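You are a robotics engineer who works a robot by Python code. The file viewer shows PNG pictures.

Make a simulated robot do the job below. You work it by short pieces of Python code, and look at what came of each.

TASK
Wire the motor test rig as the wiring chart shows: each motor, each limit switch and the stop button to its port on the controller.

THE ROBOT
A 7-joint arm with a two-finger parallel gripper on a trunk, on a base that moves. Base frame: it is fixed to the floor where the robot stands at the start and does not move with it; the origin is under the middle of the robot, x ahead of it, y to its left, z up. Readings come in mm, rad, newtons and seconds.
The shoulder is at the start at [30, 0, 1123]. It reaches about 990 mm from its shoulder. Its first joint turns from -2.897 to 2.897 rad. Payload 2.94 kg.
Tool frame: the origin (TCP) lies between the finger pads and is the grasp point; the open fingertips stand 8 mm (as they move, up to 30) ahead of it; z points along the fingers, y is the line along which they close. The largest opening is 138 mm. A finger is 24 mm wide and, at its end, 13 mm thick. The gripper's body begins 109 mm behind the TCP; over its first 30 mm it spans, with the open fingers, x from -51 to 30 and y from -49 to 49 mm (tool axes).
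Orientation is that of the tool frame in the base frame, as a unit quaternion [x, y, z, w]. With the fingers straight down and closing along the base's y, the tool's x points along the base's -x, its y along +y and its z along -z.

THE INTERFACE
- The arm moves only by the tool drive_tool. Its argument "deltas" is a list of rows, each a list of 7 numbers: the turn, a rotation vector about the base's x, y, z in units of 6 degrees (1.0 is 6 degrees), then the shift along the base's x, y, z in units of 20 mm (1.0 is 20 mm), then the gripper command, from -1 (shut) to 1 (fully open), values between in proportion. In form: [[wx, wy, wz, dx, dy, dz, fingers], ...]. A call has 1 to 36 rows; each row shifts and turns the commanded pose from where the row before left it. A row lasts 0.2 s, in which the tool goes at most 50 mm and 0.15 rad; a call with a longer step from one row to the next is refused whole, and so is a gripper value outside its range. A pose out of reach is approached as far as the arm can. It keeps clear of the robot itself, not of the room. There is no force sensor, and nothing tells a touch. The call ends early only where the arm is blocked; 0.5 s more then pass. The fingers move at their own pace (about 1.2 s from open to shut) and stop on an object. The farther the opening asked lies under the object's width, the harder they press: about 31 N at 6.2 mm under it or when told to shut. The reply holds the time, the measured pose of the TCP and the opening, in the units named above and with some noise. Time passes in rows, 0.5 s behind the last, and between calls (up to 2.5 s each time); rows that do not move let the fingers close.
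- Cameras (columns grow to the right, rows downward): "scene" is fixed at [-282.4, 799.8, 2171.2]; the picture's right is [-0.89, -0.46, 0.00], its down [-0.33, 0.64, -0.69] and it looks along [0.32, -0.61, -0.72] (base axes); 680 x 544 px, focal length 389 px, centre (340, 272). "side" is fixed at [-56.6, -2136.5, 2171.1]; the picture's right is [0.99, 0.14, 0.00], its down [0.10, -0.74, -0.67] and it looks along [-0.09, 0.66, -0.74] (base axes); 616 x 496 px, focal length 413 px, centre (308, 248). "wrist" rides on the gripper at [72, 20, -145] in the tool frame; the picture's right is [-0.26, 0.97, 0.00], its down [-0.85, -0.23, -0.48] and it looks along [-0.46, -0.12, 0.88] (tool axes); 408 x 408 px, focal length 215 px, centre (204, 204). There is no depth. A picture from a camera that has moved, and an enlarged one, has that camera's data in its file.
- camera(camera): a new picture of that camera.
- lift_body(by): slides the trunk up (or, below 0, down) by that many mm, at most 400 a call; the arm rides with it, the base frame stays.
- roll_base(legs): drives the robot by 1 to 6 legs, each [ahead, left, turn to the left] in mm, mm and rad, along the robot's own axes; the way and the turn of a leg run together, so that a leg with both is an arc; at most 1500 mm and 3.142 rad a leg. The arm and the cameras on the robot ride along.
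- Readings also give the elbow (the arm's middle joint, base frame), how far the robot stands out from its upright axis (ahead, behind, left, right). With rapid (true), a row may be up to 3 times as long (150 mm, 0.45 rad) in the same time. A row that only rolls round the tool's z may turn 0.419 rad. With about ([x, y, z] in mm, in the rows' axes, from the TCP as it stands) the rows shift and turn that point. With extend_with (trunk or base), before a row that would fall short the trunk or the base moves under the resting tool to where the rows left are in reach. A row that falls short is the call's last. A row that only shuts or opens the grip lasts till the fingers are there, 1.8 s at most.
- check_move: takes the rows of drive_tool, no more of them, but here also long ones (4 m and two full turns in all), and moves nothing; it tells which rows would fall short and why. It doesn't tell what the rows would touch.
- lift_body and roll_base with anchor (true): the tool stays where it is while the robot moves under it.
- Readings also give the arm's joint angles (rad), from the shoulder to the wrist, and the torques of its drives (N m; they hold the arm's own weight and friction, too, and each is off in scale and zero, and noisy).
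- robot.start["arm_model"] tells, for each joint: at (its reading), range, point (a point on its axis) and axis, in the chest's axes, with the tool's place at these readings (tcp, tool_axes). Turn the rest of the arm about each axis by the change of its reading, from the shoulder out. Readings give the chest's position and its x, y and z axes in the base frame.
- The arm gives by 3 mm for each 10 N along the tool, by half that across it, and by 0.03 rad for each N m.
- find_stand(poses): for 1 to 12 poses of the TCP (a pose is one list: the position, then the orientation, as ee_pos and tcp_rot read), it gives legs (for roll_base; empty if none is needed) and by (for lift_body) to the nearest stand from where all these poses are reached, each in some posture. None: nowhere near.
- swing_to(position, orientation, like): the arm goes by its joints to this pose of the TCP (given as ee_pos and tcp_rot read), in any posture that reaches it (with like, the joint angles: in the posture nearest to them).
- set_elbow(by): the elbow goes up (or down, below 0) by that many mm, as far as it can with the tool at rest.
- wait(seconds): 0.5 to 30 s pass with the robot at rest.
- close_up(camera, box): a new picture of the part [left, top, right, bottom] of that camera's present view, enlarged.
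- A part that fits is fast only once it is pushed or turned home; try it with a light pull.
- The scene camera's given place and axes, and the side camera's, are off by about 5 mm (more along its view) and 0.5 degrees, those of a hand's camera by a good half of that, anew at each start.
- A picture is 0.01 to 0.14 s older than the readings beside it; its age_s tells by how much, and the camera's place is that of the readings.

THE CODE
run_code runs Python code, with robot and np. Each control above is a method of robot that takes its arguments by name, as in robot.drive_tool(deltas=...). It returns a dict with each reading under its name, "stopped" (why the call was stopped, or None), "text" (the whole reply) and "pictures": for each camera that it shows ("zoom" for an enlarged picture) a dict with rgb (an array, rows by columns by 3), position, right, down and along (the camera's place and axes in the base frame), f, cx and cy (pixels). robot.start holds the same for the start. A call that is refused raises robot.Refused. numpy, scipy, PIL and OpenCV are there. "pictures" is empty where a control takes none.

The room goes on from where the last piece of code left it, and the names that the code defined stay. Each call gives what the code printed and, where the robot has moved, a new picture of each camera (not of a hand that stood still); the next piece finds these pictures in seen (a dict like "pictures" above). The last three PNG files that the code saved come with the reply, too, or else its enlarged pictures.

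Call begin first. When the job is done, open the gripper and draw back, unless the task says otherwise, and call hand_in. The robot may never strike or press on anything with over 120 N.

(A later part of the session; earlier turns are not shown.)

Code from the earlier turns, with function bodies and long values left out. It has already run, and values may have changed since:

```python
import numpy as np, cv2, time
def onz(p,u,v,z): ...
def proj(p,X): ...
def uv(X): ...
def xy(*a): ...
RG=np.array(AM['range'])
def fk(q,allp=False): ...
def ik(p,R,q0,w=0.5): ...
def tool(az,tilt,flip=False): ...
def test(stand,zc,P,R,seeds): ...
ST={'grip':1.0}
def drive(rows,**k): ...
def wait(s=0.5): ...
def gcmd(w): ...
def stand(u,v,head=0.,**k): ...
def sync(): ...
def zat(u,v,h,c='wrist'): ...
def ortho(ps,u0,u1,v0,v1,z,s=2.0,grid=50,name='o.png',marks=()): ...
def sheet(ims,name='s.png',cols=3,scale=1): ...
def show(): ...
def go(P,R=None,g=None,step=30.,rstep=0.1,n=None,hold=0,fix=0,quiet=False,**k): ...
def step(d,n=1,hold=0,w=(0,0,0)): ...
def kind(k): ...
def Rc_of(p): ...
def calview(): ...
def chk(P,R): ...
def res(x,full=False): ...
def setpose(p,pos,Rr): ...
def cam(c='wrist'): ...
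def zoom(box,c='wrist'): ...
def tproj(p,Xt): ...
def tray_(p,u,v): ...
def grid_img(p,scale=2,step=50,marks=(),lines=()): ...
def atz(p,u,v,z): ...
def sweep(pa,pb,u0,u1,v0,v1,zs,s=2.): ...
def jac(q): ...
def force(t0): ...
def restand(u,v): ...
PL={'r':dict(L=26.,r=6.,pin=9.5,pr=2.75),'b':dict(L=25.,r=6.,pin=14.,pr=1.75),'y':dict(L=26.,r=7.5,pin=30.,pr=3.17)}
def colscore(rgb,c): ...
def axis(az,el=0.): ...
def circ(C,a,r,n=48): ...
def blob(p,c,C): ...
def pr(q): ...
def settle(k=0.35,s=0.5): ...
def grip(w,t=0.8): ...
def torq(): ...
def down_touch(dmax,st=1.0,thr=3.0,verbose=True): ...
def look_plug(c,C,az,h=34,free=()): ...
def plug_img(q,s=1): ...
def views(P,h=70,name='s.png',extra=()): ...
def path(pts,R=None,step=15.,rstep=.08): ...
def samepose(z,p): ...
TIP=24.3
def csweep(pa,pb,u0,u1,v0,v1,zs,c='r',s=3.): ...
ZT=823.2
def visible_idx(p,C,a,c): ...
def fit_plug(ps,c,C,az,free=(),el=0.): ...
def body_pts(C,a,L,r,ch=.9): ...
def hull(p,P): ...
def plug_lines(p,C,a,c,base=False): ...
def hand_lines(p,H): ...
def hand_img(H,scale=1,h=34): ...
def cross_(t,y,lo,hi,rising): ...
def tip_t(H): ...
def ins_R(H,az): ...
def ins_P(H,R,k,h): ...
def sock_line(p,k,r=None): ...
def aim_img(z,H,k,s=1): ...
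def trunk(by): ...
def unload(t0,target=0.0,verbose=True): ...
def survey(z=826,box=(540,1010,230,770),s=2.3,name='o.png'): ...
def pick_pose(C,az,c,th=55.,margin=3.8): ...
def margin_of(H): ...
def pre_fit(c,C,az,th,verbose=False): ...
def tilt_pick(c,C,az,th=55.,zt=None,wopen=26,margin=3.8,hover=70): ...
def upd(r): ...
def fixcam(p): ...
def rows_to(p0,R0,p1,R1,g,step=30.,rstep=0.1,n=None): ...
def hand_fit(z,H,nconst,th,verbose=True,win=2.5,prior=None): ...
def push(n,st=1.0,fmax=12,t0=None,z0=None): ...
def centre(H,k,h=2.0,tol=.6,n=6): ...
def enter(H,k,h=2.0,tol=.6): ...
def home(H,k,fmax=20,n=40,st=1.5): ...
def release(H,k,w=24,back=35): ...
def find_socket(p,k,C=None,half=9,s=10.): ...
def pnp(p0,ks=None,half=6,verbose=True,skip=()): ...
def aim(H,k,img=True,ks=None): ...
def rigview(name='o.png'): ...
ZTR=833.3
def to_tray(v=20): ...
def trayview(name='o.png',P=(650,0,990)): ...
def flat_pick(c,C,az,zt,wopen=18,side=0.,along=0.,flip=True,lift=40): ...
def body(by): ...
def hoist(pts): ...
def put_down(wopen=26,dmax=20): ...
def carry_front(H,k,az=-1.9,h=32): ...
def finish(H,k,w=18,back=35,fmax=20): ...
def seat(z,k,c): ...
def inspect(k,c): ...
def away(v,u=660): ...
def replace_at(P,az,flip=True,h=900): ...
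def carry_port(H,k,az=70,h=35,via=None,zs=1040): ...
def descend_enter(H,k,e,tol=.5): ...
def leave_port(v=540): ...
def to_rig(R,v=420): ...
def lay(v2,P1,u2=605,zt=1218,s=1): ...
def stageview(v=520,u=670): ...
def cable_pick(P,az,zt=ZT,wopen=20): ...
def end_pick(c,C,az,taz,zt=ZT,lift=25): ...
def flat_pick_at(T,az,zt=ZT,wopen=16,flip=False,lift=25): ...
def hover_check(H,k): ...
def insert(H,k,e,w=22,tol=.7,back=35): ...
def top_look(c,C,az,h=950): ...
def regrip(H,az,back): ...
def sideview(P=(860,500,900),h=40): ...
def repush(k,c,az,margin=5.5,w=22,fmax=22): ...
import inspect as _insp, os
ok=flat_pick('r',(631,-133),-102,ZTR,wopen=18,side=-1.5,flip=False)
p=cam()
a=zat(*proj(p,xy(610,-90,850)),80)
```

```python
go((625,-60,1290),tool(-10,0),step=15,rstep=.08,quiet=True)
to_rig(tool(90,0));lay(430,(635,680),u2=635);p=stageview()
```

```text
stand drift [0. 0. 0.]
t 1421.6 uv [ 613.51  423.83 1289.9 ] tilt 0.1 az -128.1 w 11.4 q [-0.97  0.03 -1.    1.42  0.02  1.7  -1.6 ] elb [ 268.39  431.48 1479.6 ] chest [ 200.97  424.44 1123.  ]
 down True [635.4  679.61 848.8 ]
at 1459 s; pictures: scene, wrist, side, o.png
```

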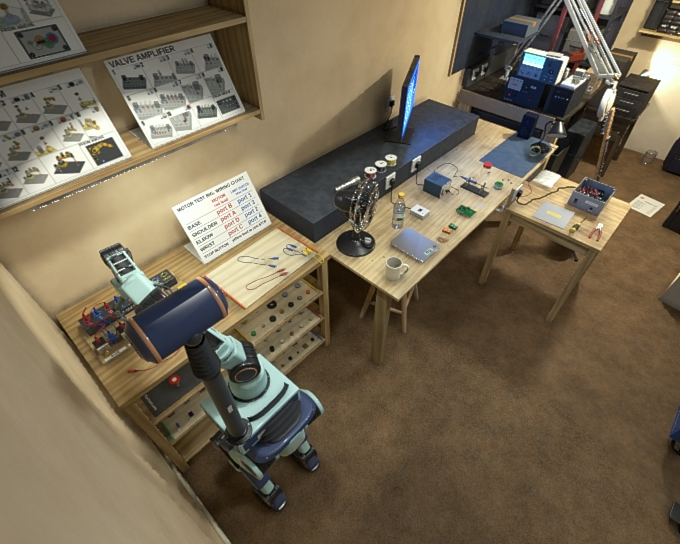

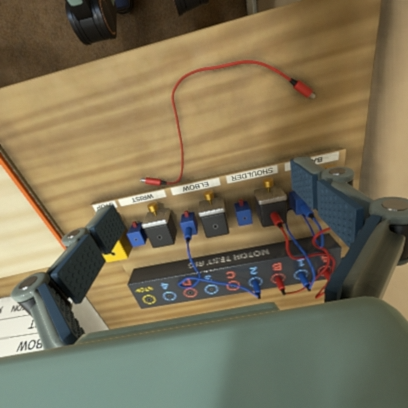

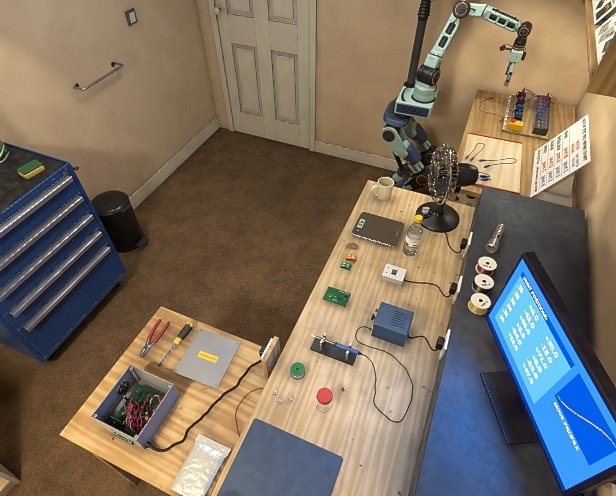

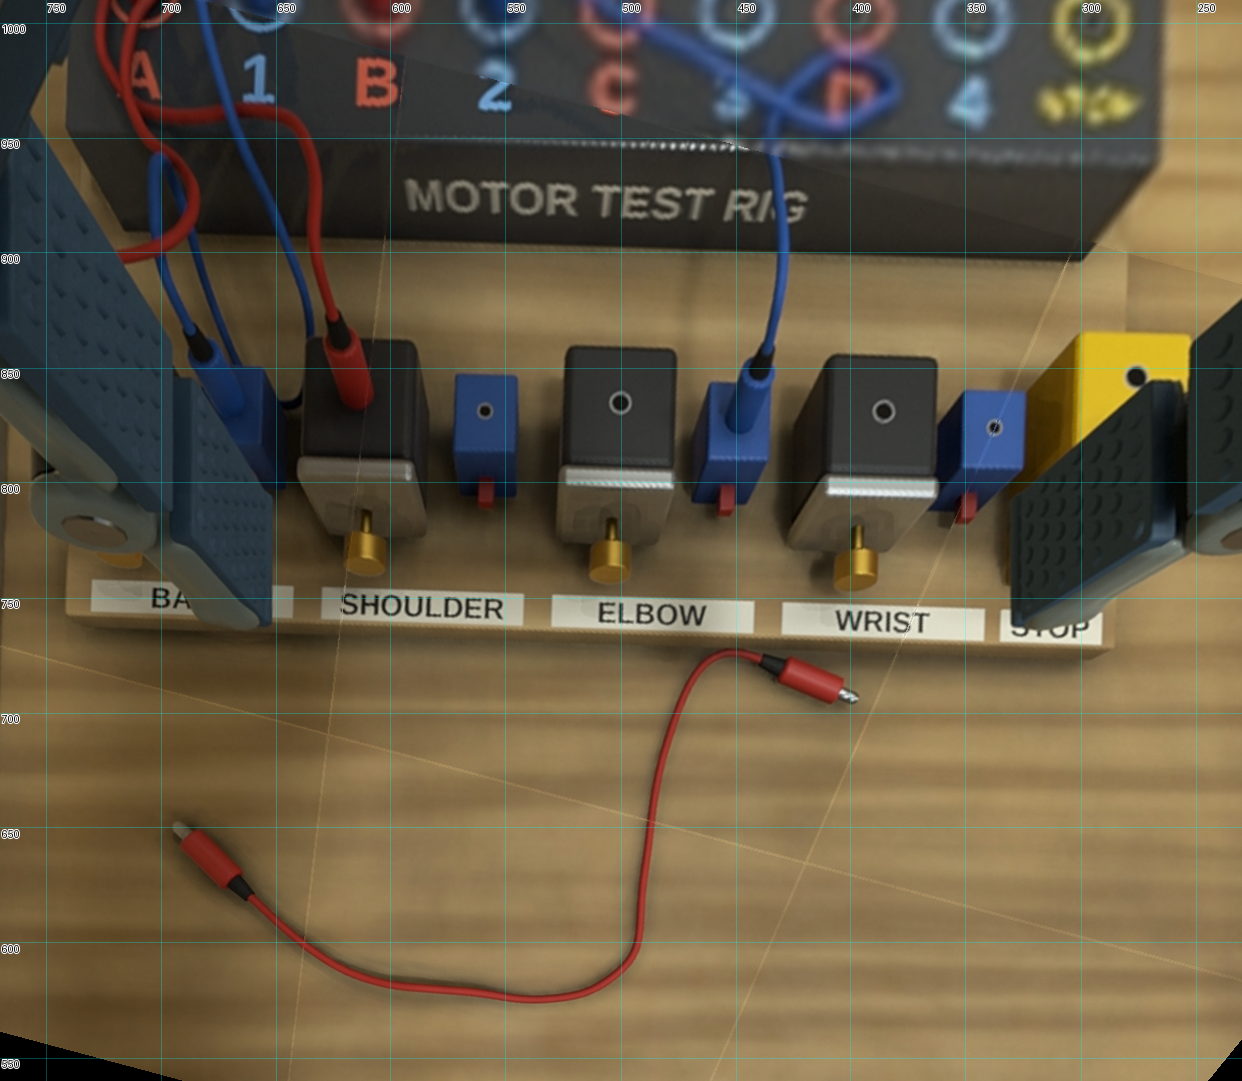

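```python
go((690,477,960),tool(-15,0),g=gcmd(20),quiet=True)
w=cable_pick((692,477),-15,wopen=20)
if 1<w<5:
    step((0,0,8),n=2);path([(620,470,uv(ST['pc'])[2])],step=8);wait(.5);put_down(20);step((0,0,80),n=4);p=stageview()
```

```text
hit True [690.73 477.43 849.5 ] width 2.3
 down True [618.02 471.08 847.3 ]
at 1491 s; pictures: scene, wrist, side, s.png, o.png
```

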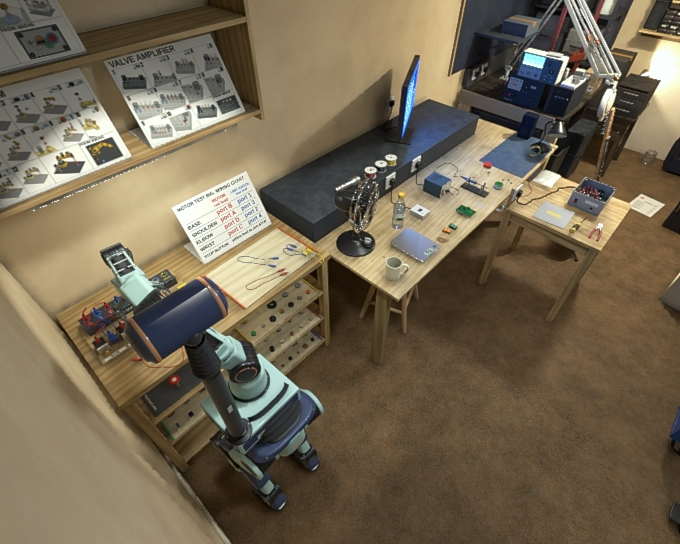

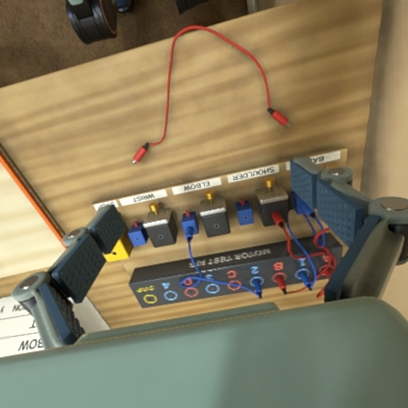

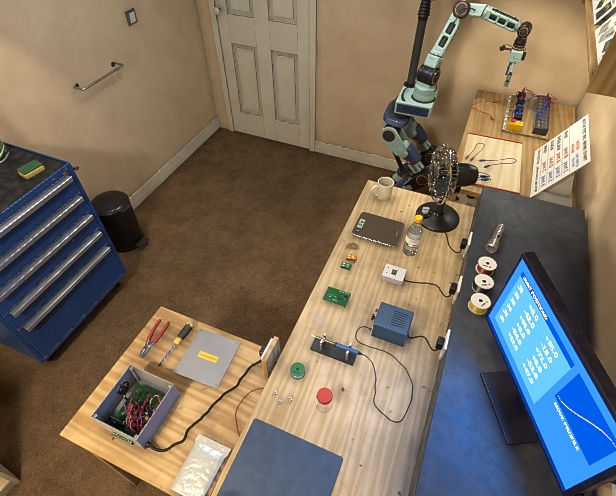

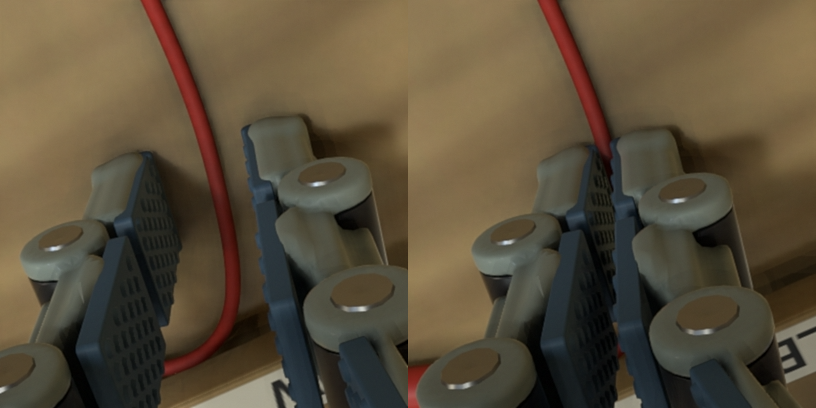

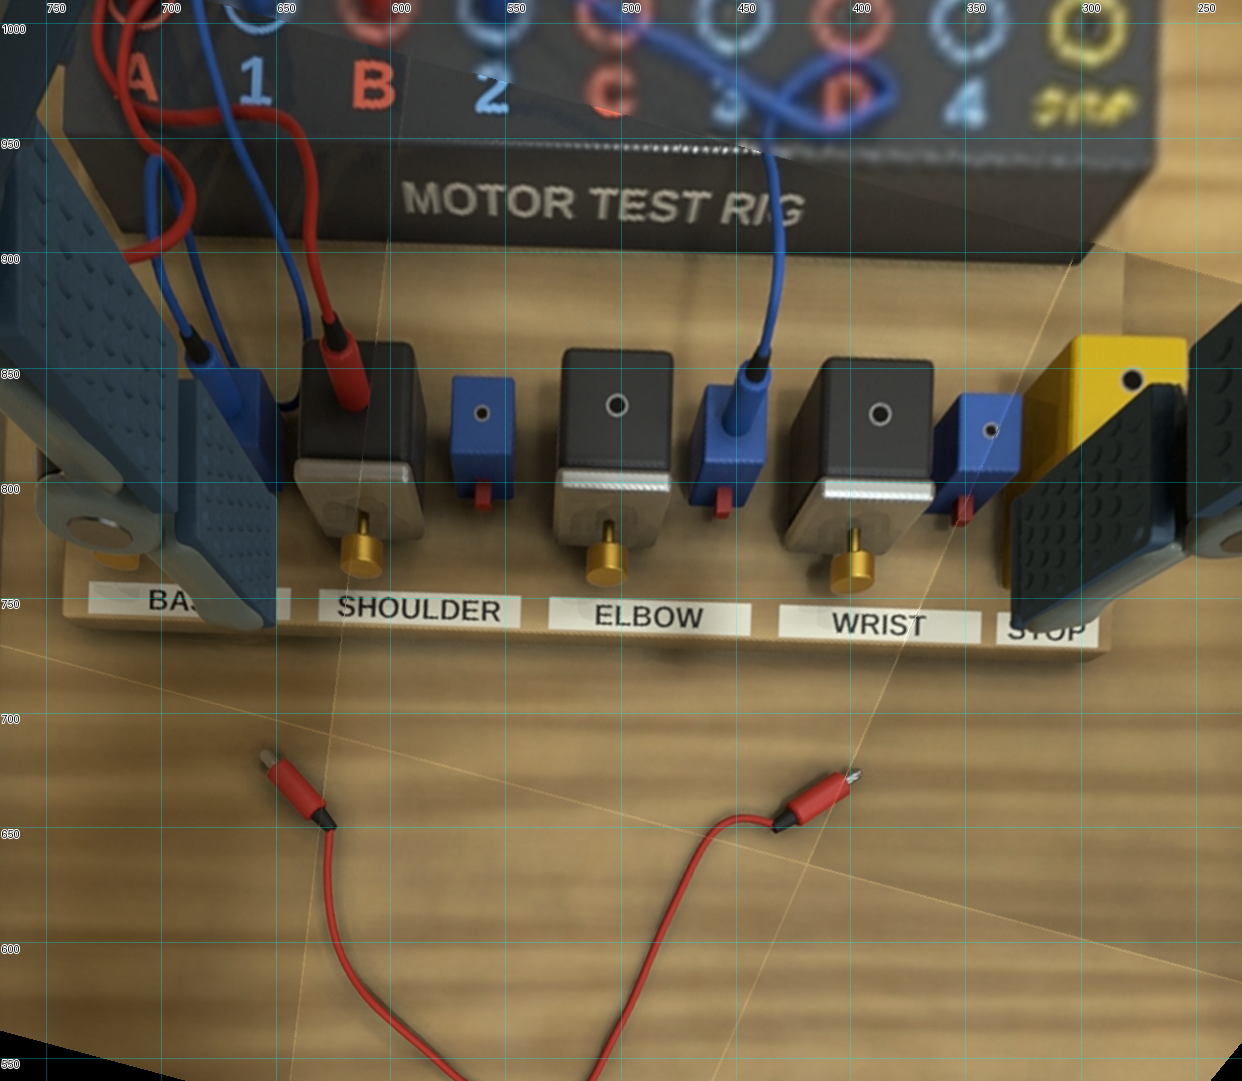

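```python
def reach(P,R):
    r=chk(P,R);return r['text'][:400]
for C,az in (((662,413),-57),((662,413),-70),((667,641),43),((667,641),60)):
    P,R=pick_pose([C[0],C[1],ZT+6],az,'r')
    ch=np.array(ST['r']['chest position']);Rch=np.array([ST['r'][k] for k in ST['r'] if 'chest' in k and 'position' not in k]).reshape(3,3).T
    best=[]
    for q7 in (-2.5,0,2.5):
      for q5 in (-1.5,1.5):
        q0=ST['q'].copy();q0[6]=q7;q0[4]=q5
        q,er=ik(Rch.T@(xy(P)-ch),Rch.T@R,q0,.05)
        if er<1: best.append(q.round(2))
    print(C,az,P);[print('   ',b) for b in best]
print(RG)
```

```text
(662, 413) -57 [652.42 427.75 847.17]
    [-1.16  0.63 -0.67  2.29 -1.09  0.67 -0.57]
    [-1.58  1.07 -1.22  2.29  0.03  0.36 -1.55]
    [-1.23  0.66 -0.75  2.29 -1.04  0.63 -0.61]
    [-1.19  0.64 -0.71  2.29 -1.07  0.65 -0.59]
    [-1.19  0.64 -0.7   2.29  2.07 -0.65  2.56]
    [-1.33  0.73 -0.87  2.29  2.23 -0.55  2.43]
(662, 413) -70 [655.98 429.53 847.17]
    [-1.08  0.69 -0.62  2.11 -0.79  0.83 -0.72]
    [-1.44  1.02 -1.12  2.11 -0.11  0.64 -1.31]
    [-1.08  0.7  -0.63  2.11 -0.79  0.83 -0.73]
    [-1.1   0.71 -0.65  2.11 -0.77  0.82 -0.74]
    [-0.97  0.65 -0.49  2.11  2.26 -0.89  2.49]
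    [-1.09  0.7  -0.63  2.11  2.36 -0.83  2.41]
(667, 641) 43 [654.14 629.   847.17]
(667, 641) 60 [658.21 625.77 847.17]
    [-0.54  0.53 -0.56  2.41 -1.18 -1.08 -2.72]
    [-0.4   0.5  -0.4   2.41 -1.2  -1.01 -2.76]
    [ 1.03  1.04  1.24  2.41 -2.85  0.16 -1.6 ]
    [-0.59  0.55 -0.61  2.41  1.96  1.11  0.43]
    [-0.76  0.63 -0.81  2.41  1.99  1.23  0.49]
    [-0.84  0.68 -0.9   2.41  2.    1.29  0.52]
[[-2.86  2.86]
 [-1.47  2.06]
 [-2.57  2.57]
 [ 0.03  2.57]
 [-2.86  2.86]
 [-2.01  2.01]
 [-3.    3.  ]]
at 1491 s; pictures: none, as the robot has not moved
```

```python
go((665,450,1010),tool(60,0),g=gcmd(60),quiet=True)
q=top_look('r',(662,413),-57);show()
P,R=pick_pose(q['C'],q['az'],'r');print(chk(P+[0,0,70],R)['text'][:300])
H=tilt_pick('r',q['C'],q['az'],wopen=24);show()
```

```text
{'u': 661.7, 'v': 415.53, 'z': 829.2, 'az': -56.09, 'el': 0.0, 'L': 26.0, 'r': 5.8, 'rms': 0.11}
t 1497.6 uv [658.04 414.47 950.  ] tilt 0.3 az 23.1 w 60.2 q [-0.68  0.29 -0.82  1.89  0.24  1.07 -2.38] elb [ 342.81  478.76 1362.7 ] chest [ 201.32  423.4  1022.2 ]
every row is in reach
 hover: daz -0.1 shift [ 1.13  0.28 -0.01] rms 0.29
 down: hit True z 848.2 (plan 847.2) along 0.6 side 0.9 pitch 0.9
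 width 12.0 n by touch -17.7 by pose -19.1
 hand C [-5.42  0.   25.9 ] pitch 0.9 res [ 0. -0.  0.] edge [13.3  3.8  1.5] wt [1.   0.95 0.  ]
 margin 4.1
t 1511.5 uv [652.85 431.43 876.44] tilt 55.1 az -56.2 w 12.0 q [-1.49  0.76 -1.07  2.29 -0.69  0.51 -0.97] elb [ 281.07  680.21 1275.4 ] chest [ 201.11  423.86 1023.1 ]
at 1512 s; pictures: scene, wrist, side, s.png
```

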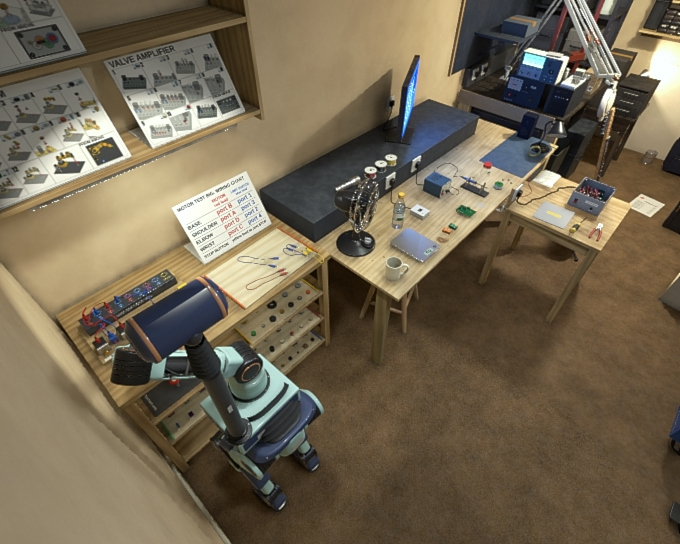

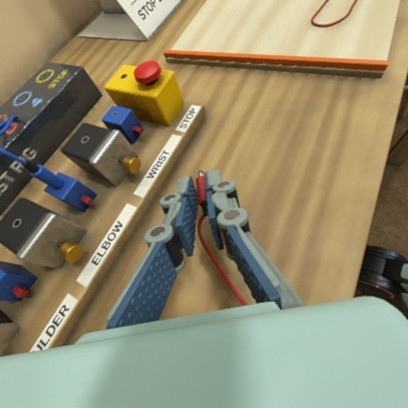

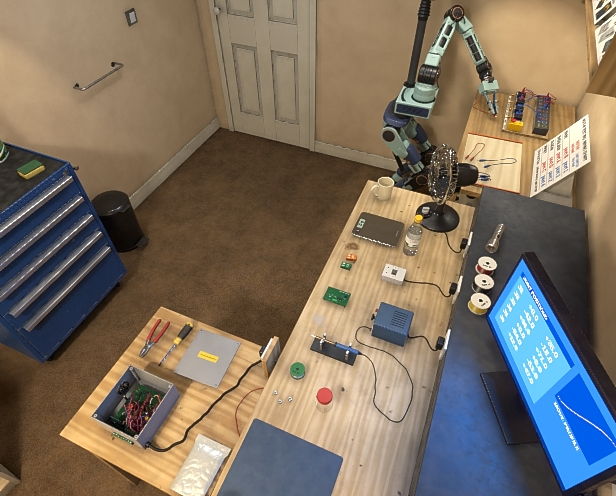

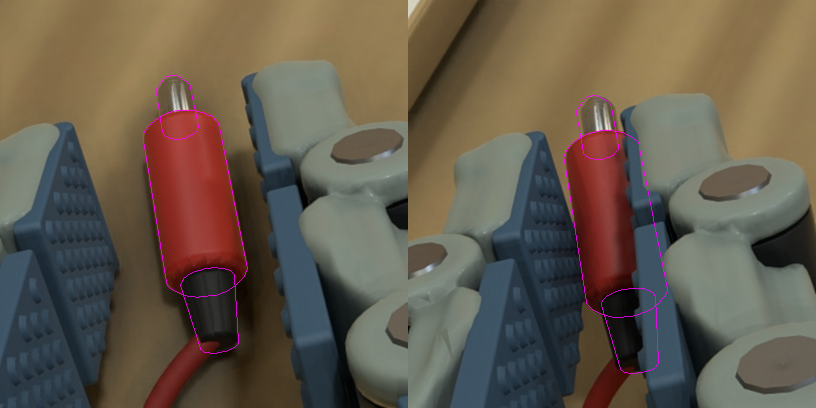

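```python
R=ins_R(H,-1.9);print(chk((690,411,1000),R)['text'][:200])
e=carry_front(H,'mW')
```

```text
every row is in reach
t 1524.8 uv [773.69 412.67 955.73] tilt 36.2 az -1.9 w 12.0 q [-0.63  0.2  -0.7   2.11  0.47  0.27 -0.4 ] elb [ 323.11  463.13 1373.6 ] chest [ 200.09  424.23 1023.3 ]
 tip-socket [-0.43  1.3  33.74] lean [ 0.3 -0.1] n 9 rms 0.02
 hand C [-5.42  0.   25.9 ] pitch 1.7 res [-0.  0.  0.] edge [4.9 9.9 2.2] wt [1. 1. 0.]
at 1525 s; pictures: scene, wrist, side, s.png
```

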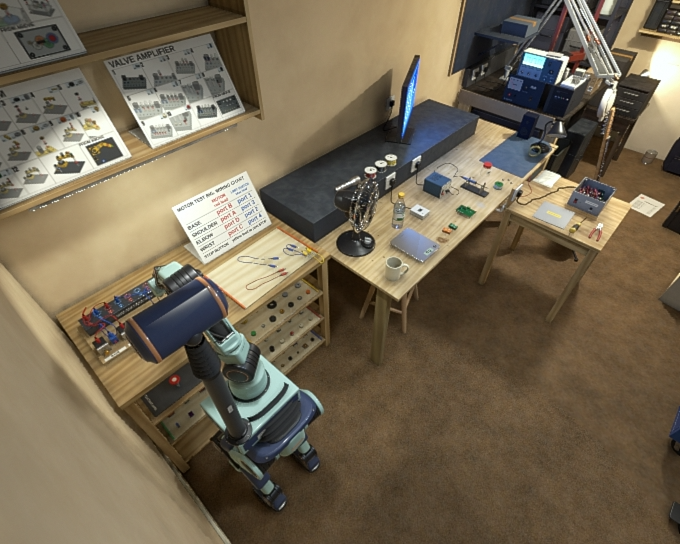

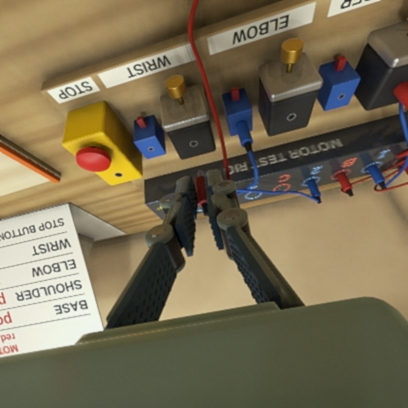

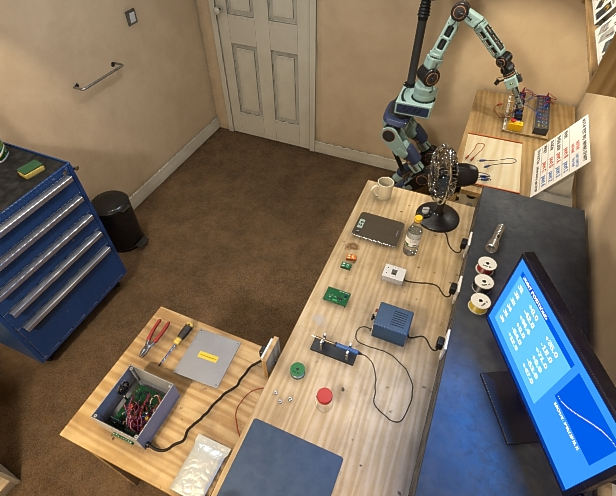

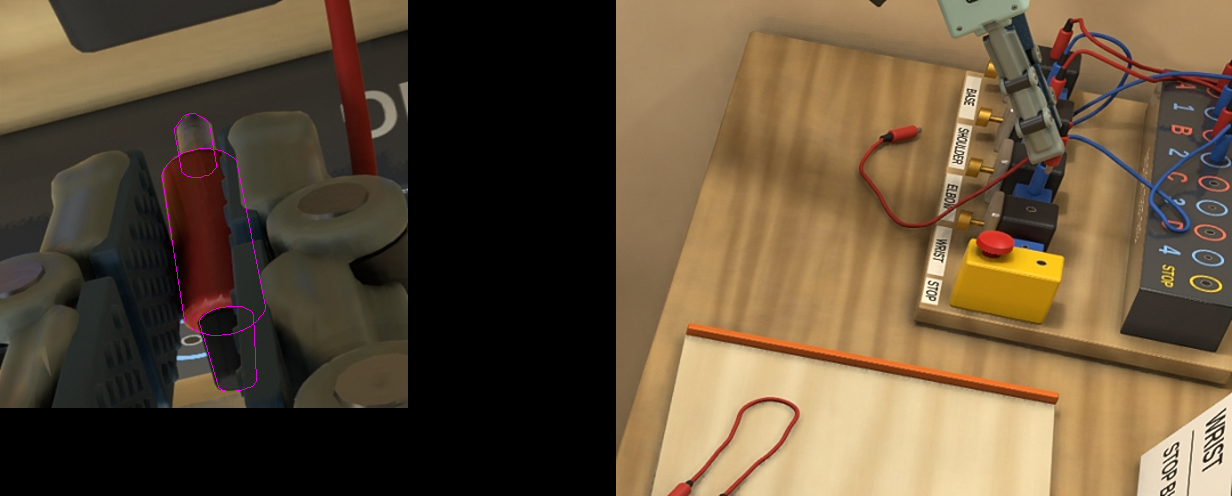

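```python
ok=insert(H,'mW',e,w=22);print(ok)
if ok: p=away(520)
```

```text
force on the way down [-4.11  0.25  3.33]
False
at 1527 s; pictures: scene, wrist, side
```

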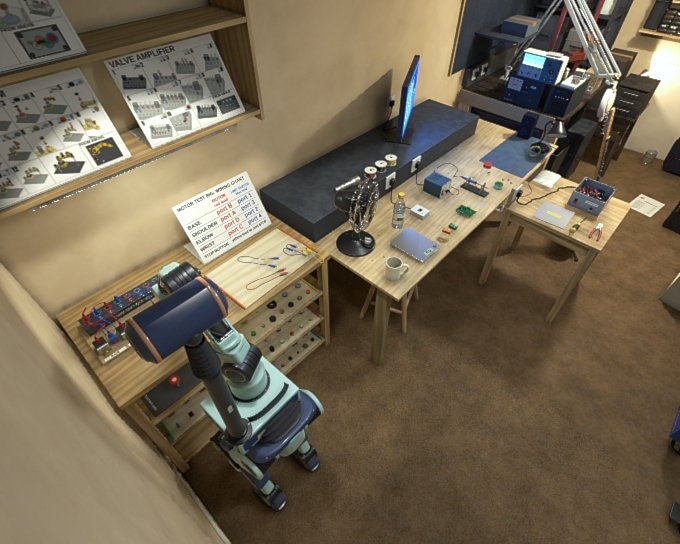

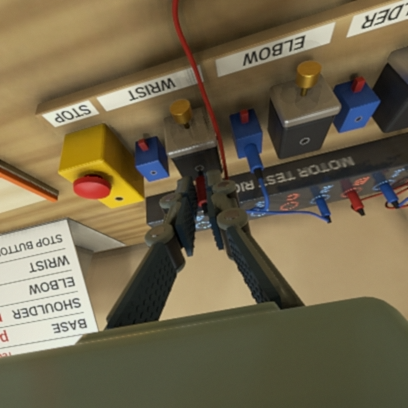

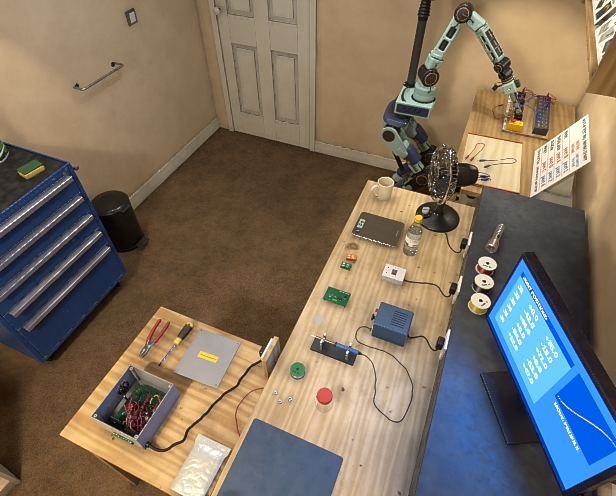

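```python
show();e,a,z=aim(H,'mW');H1=hand_fit(z,H,H['n'],H['th']);sheet([aim_img(z,H,'mW'),sideview((780,410,890),30)])
```

```text
t 1527.0 uv [773.15 411.92 926.32] tilt 36.1 az -2.0 w 12.0 q [-0.46  0.24 -0.53  2.14  0.62  0.19 -0.56] elb [ 341.67  460.38 1365.  ] chest [ 200.09  424.23 1023.3 ]
 tip-socket [-0.28 -0.11  3.02] lean [ 0.3 -0.1] n 8 rms 0.03
 hand C [-5.4   0.   25.93] pitch 1.9 res [-0.  0. -0.] edge [ 6.  10.1  0.4] wt [1. 1. 0.]
at 1529 s; pictures: s.png
```

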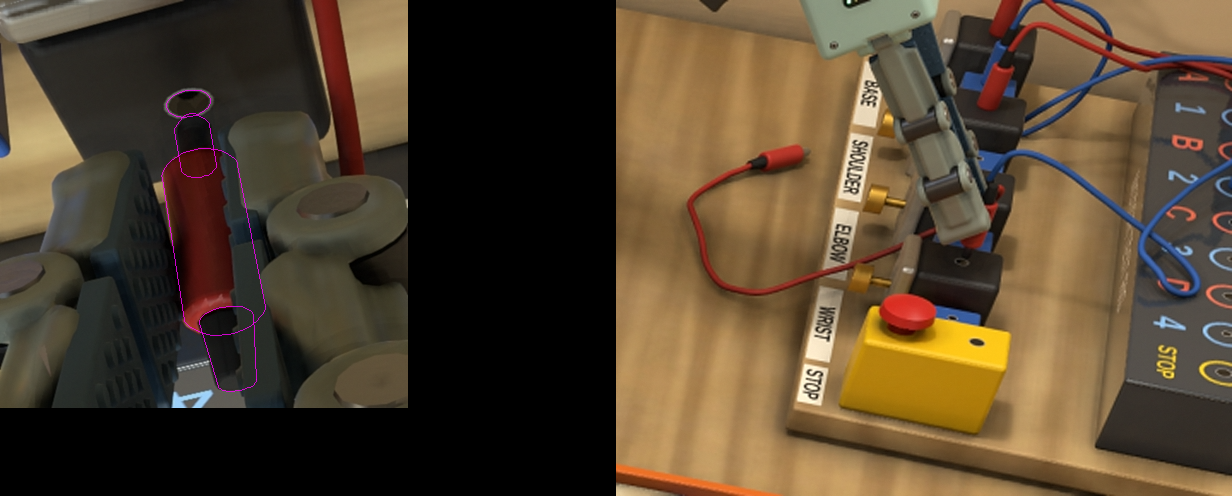

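```python
e=enter(H,'mW',tol=.7);show()
if e[2]<-1.8:
    ok=finish(H,'mW',w=22);print(ok)
    if ok: p=away(520)
```

```text
tip-socket [-0.28 -0.11  3.02] lean [ 0.3 -0.1] n 8 rms 0.03
  down/force 0.2/0.9 0.2/-0.1 3.5/-0.5 3.4/0.8 3.8/1.7 5.6/2.4 6.1/3.6 6.3/4.6 7.0/5.2 7.9/5.9 F [-0.23  0.45 -5.87]
 tip-socket [-0.91 -0.15 -3.83] lean [ 0.3 -0.2] n 7 rms 0.02
t 1539.7 uv [772.66 411.4  918.42] tilt 36.1 az -1.9 w 12.0 q [-0.43  0.25 -0.49  2.15  0.65  0.17 -0.59] elb [ 342.31  456.83 1364.1 ] chest [ 200.91  423.81 1023.9 ]
  down/force 8.1/7.4 8.3/8.9 8.8/10.5 11.2/8.1 12.3/8.2 12.4/10.5 12.5/13.6 12.7/17.0 12.8/18.8 14.0/20.1 F [  0.64  -0.91 -20.12]
 tip-socket [ 0.08 -0.07 -9.26] lean [ 1.4 -0.3] n 7 rms 0.01
  F [-4.29  1.9   3.42] meas [772.7  412.43 912.91]
 tip-socket [-0.51 -0.03 -9.18] lean [-0.1 -0.3] n 7 rms 0.03
 seat gap (edge strength) mW [(-0.28, 5.3), (0.21, 10.1)] n 7 rms 0.02
True
at 1565 s; pictures: scene, wrist, side, s.png, o.png
```

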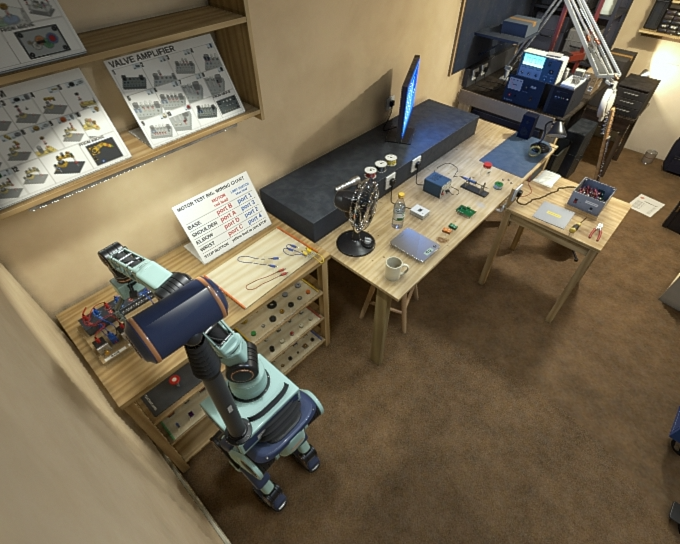

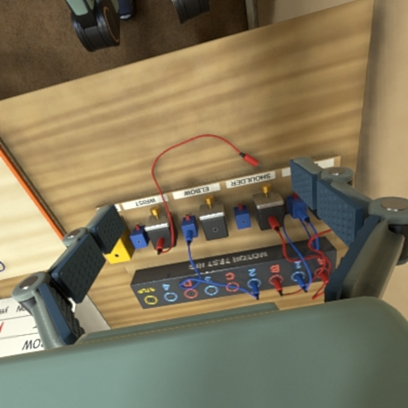

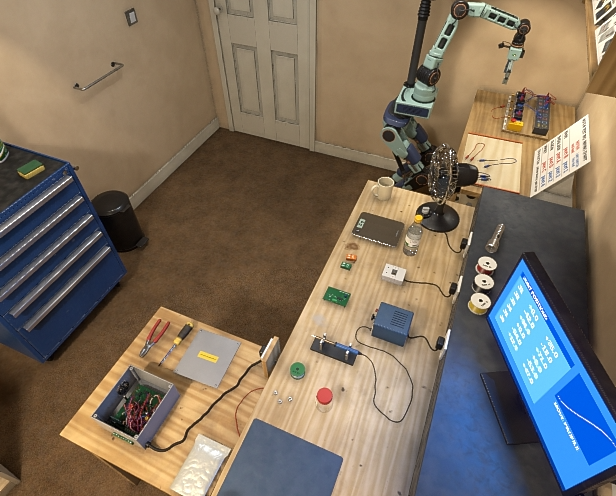

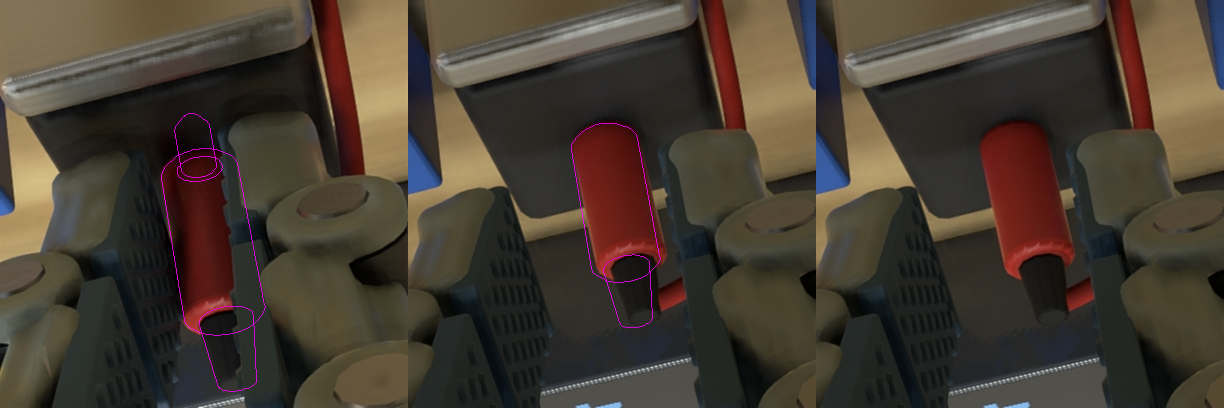

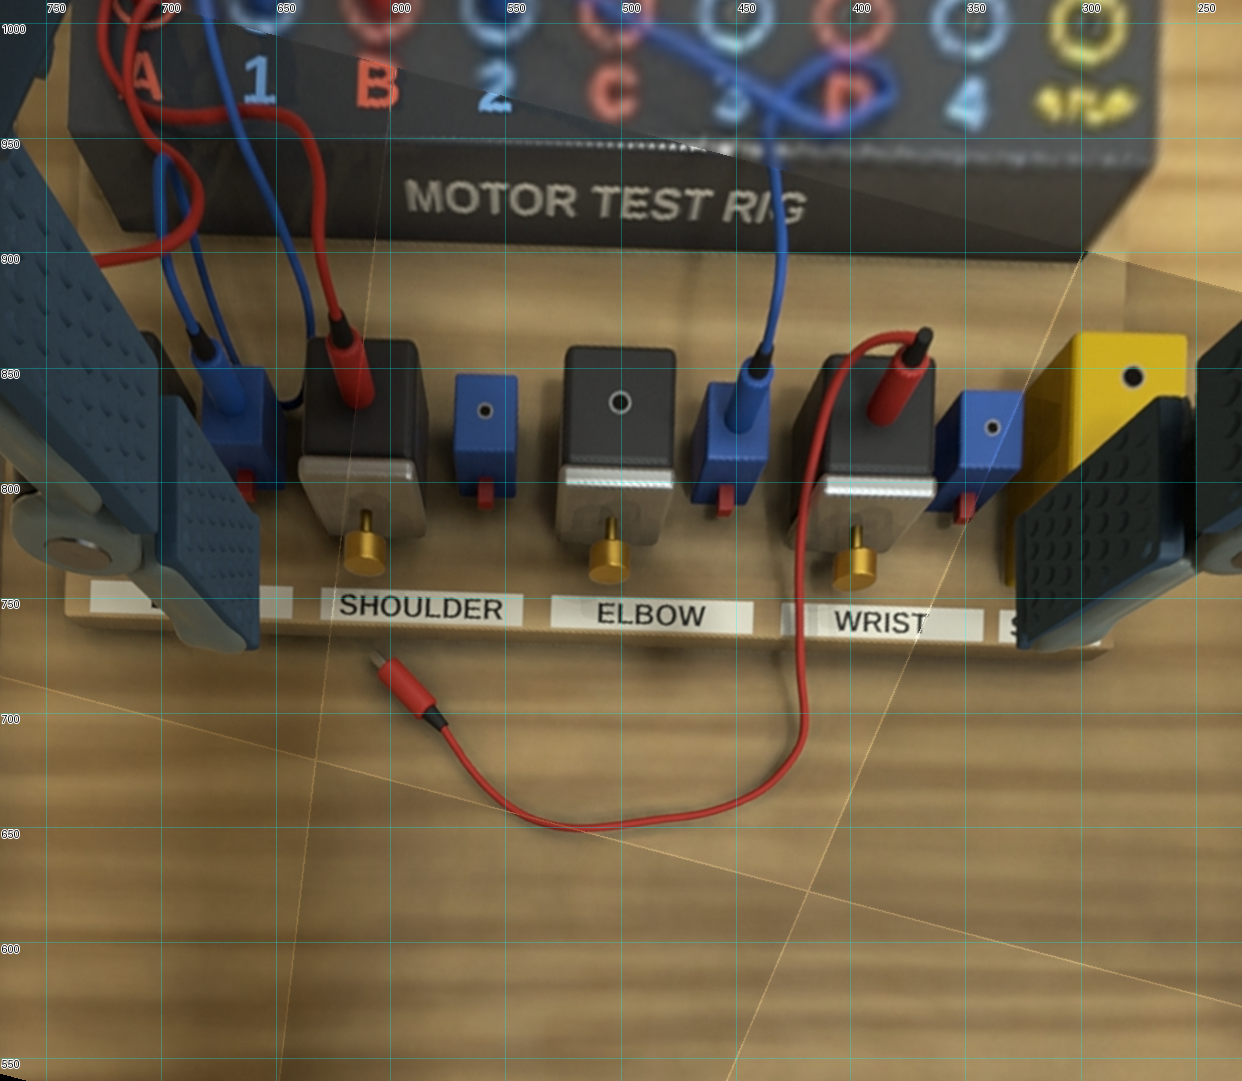

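```python
go((690,590,990),tool(43,0),g=gcmd(30),quiet=True)
ok=flat_pick('r',(710,593),43,ZT,wopen=16.5,side=.6,along=-7,flip=False,lift=30);print(ok);os.replace('s.png','s0.png')
if ok:
    replace_at((643,600),88,flip=False,h=880);p=stageview()
```

```text
{'u': 709.5, 'v': 593.78, 'z': 829.2, 'az': 43.34, 'el': 0.0, 'L': 26.0, 'r': 5.8, 'rms': 0.09}
 touch True z 848.3 (plan 847.5) [ 0.45  0.17 -4.15]
 width 12.0 0.0
True
 down True [644.19 600.58 846.4 ]
at 1611 s; pictures: scene, wrist, side, s0.png, o.png
```

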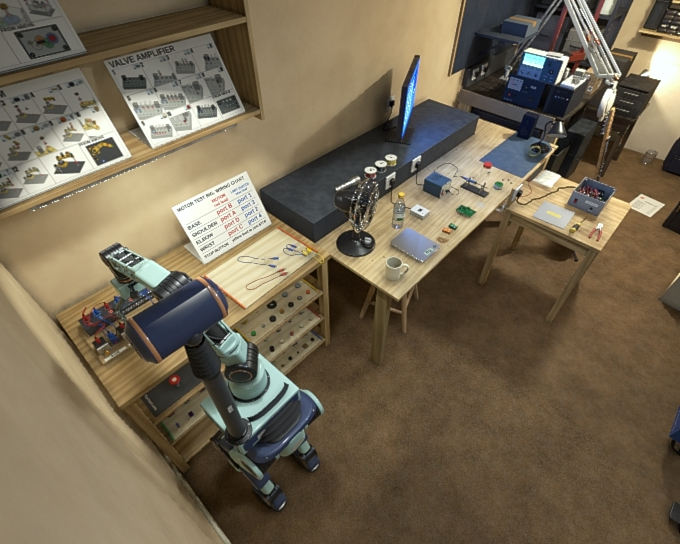

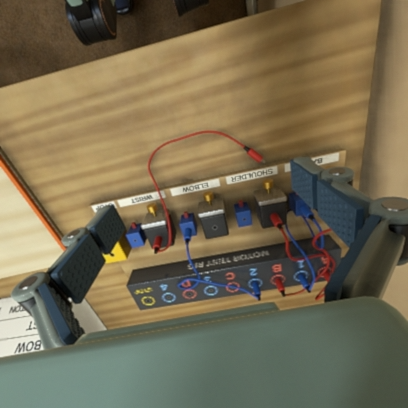

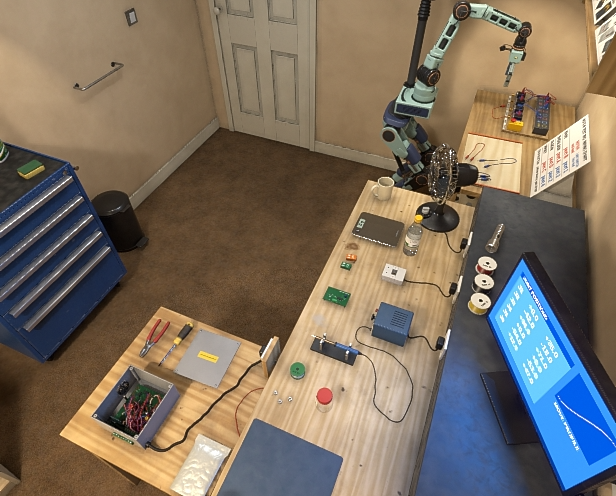

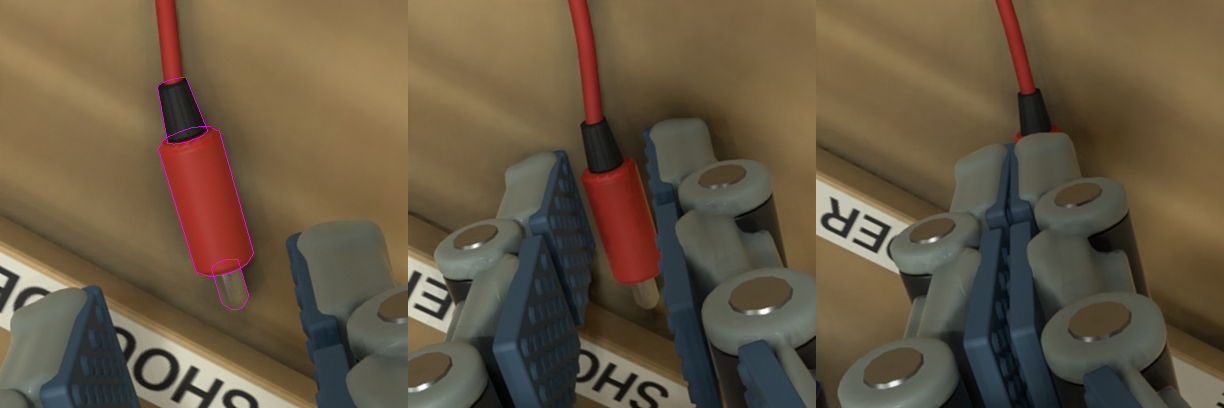

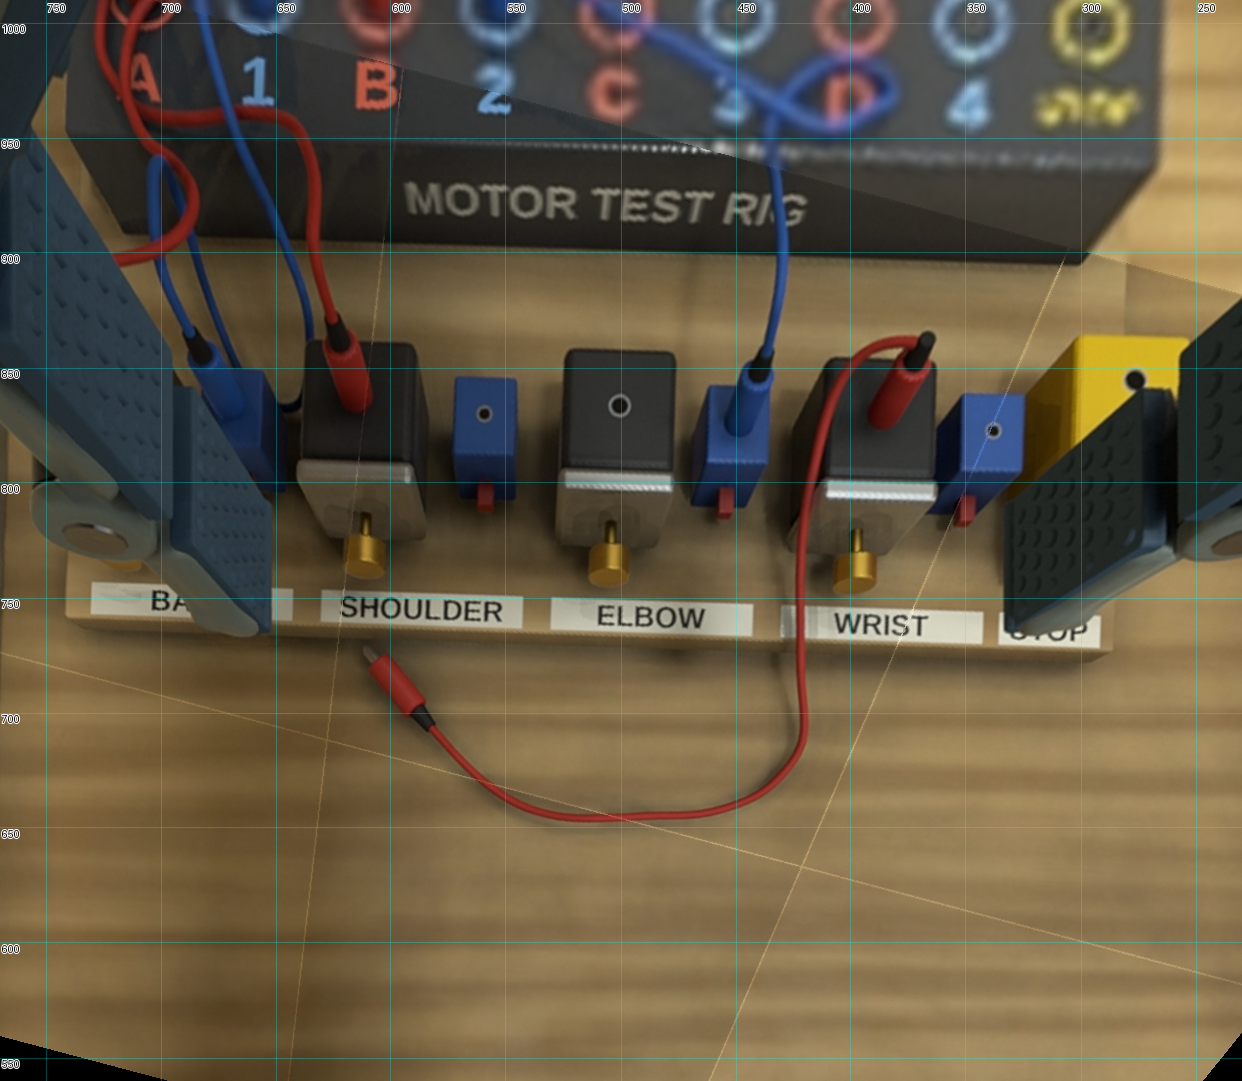

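```python
def flat_pick(c,C,az,zt,wopen=18,side=0.,along=0.,flip=True,lift=40,up=1.2):
    d=PL[c];C=np.array([C[0],C[1],zt+d['r']+.2]);zc=zt+TIP
    R=tool(az,0,flip)
    r=go((C[0],C[1],zc+70),R,g=gcmd(wopen+10),quiet=True)
    if r['stopped']: return False
    settle(.6,1.);q=look_plug(c,C,az);pr(q);ims=[plug_img(q)]
    if q['rms']>.8 or np.linalg.norm(q['C']-C)>12: sheet(ims);print(' poor fit');return False
    C=q['C'];az=q['az'];R=tool(az,0,flip)
    T=C+axis(az+90)*side+axis(az)*along
    go((T[0],T[1],zc+24),R,step=12,quiet=True);settle()
    q=look_plug(c,C,az)
    if q['rms']<.8: T=q['C']+axis(az+90)*side+axis(az)*along
    tcp=uv(q['im']['tcp']);grip(wopen,.6)
    step([T[0]-tcp[0],T[1]-tcp[1],0]);t0=torq();step([0,0,zc+5-tcp[2]],n=4);wait(.5);f=force(t0)
    if f[2]>-3: hit,f=down_touch(11,1.25,thr=4.,verbose=False)
    else: hit=True
    z1=uv(ST['p'])[2];step((0,0,up));wait(.5);ims.append(zat(200,190,51));print(' touch',hit,'z %.1f -> %.1f (plan %.1f)'%(z1,uv(ST['p'])[2],zc),f)
    if uv(ST['p'])[2]>zc+4.: sheet(ims);print(' stopped high');return False
    w=grip(0,1.0);step((0,0,lift),n=6);wait(.5);ims.append(zat(200,190,51));w2=ST['r']['gripper_width'];print(' width',w,w2);sheet(ims)
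    return abs(w2-2*d['r'])<2
go((690,590,990),tool(43,0),g=gcmd(30),quiet=True)
ok=flat_pick('r',(712,597),42,ZT,wopen=17,side=.6,along=-7,flip=False,lift=20);print(ok);os.replace('s.png','s0.png')
if ok:
    replace_at((643,600),88,flip=False,h=872);p=stageview()
```

```text
{'u': 711.02, 'v': 597.68, 'z': 829.2, 'az': 38.8, 'el': 0.0, 'L': 26.0, 'r': 5.8, 'rms': 0.1}
 touch True z 848.5 -> 848.5 (plan 847.5) [ 2.21 -0.89 -6.74]
 width 11.7 11.7
True
 down True [643.22 599.51 848.2 ]
at 1648 s; pictures: scene, wrist, side, s0.png, o.png
```

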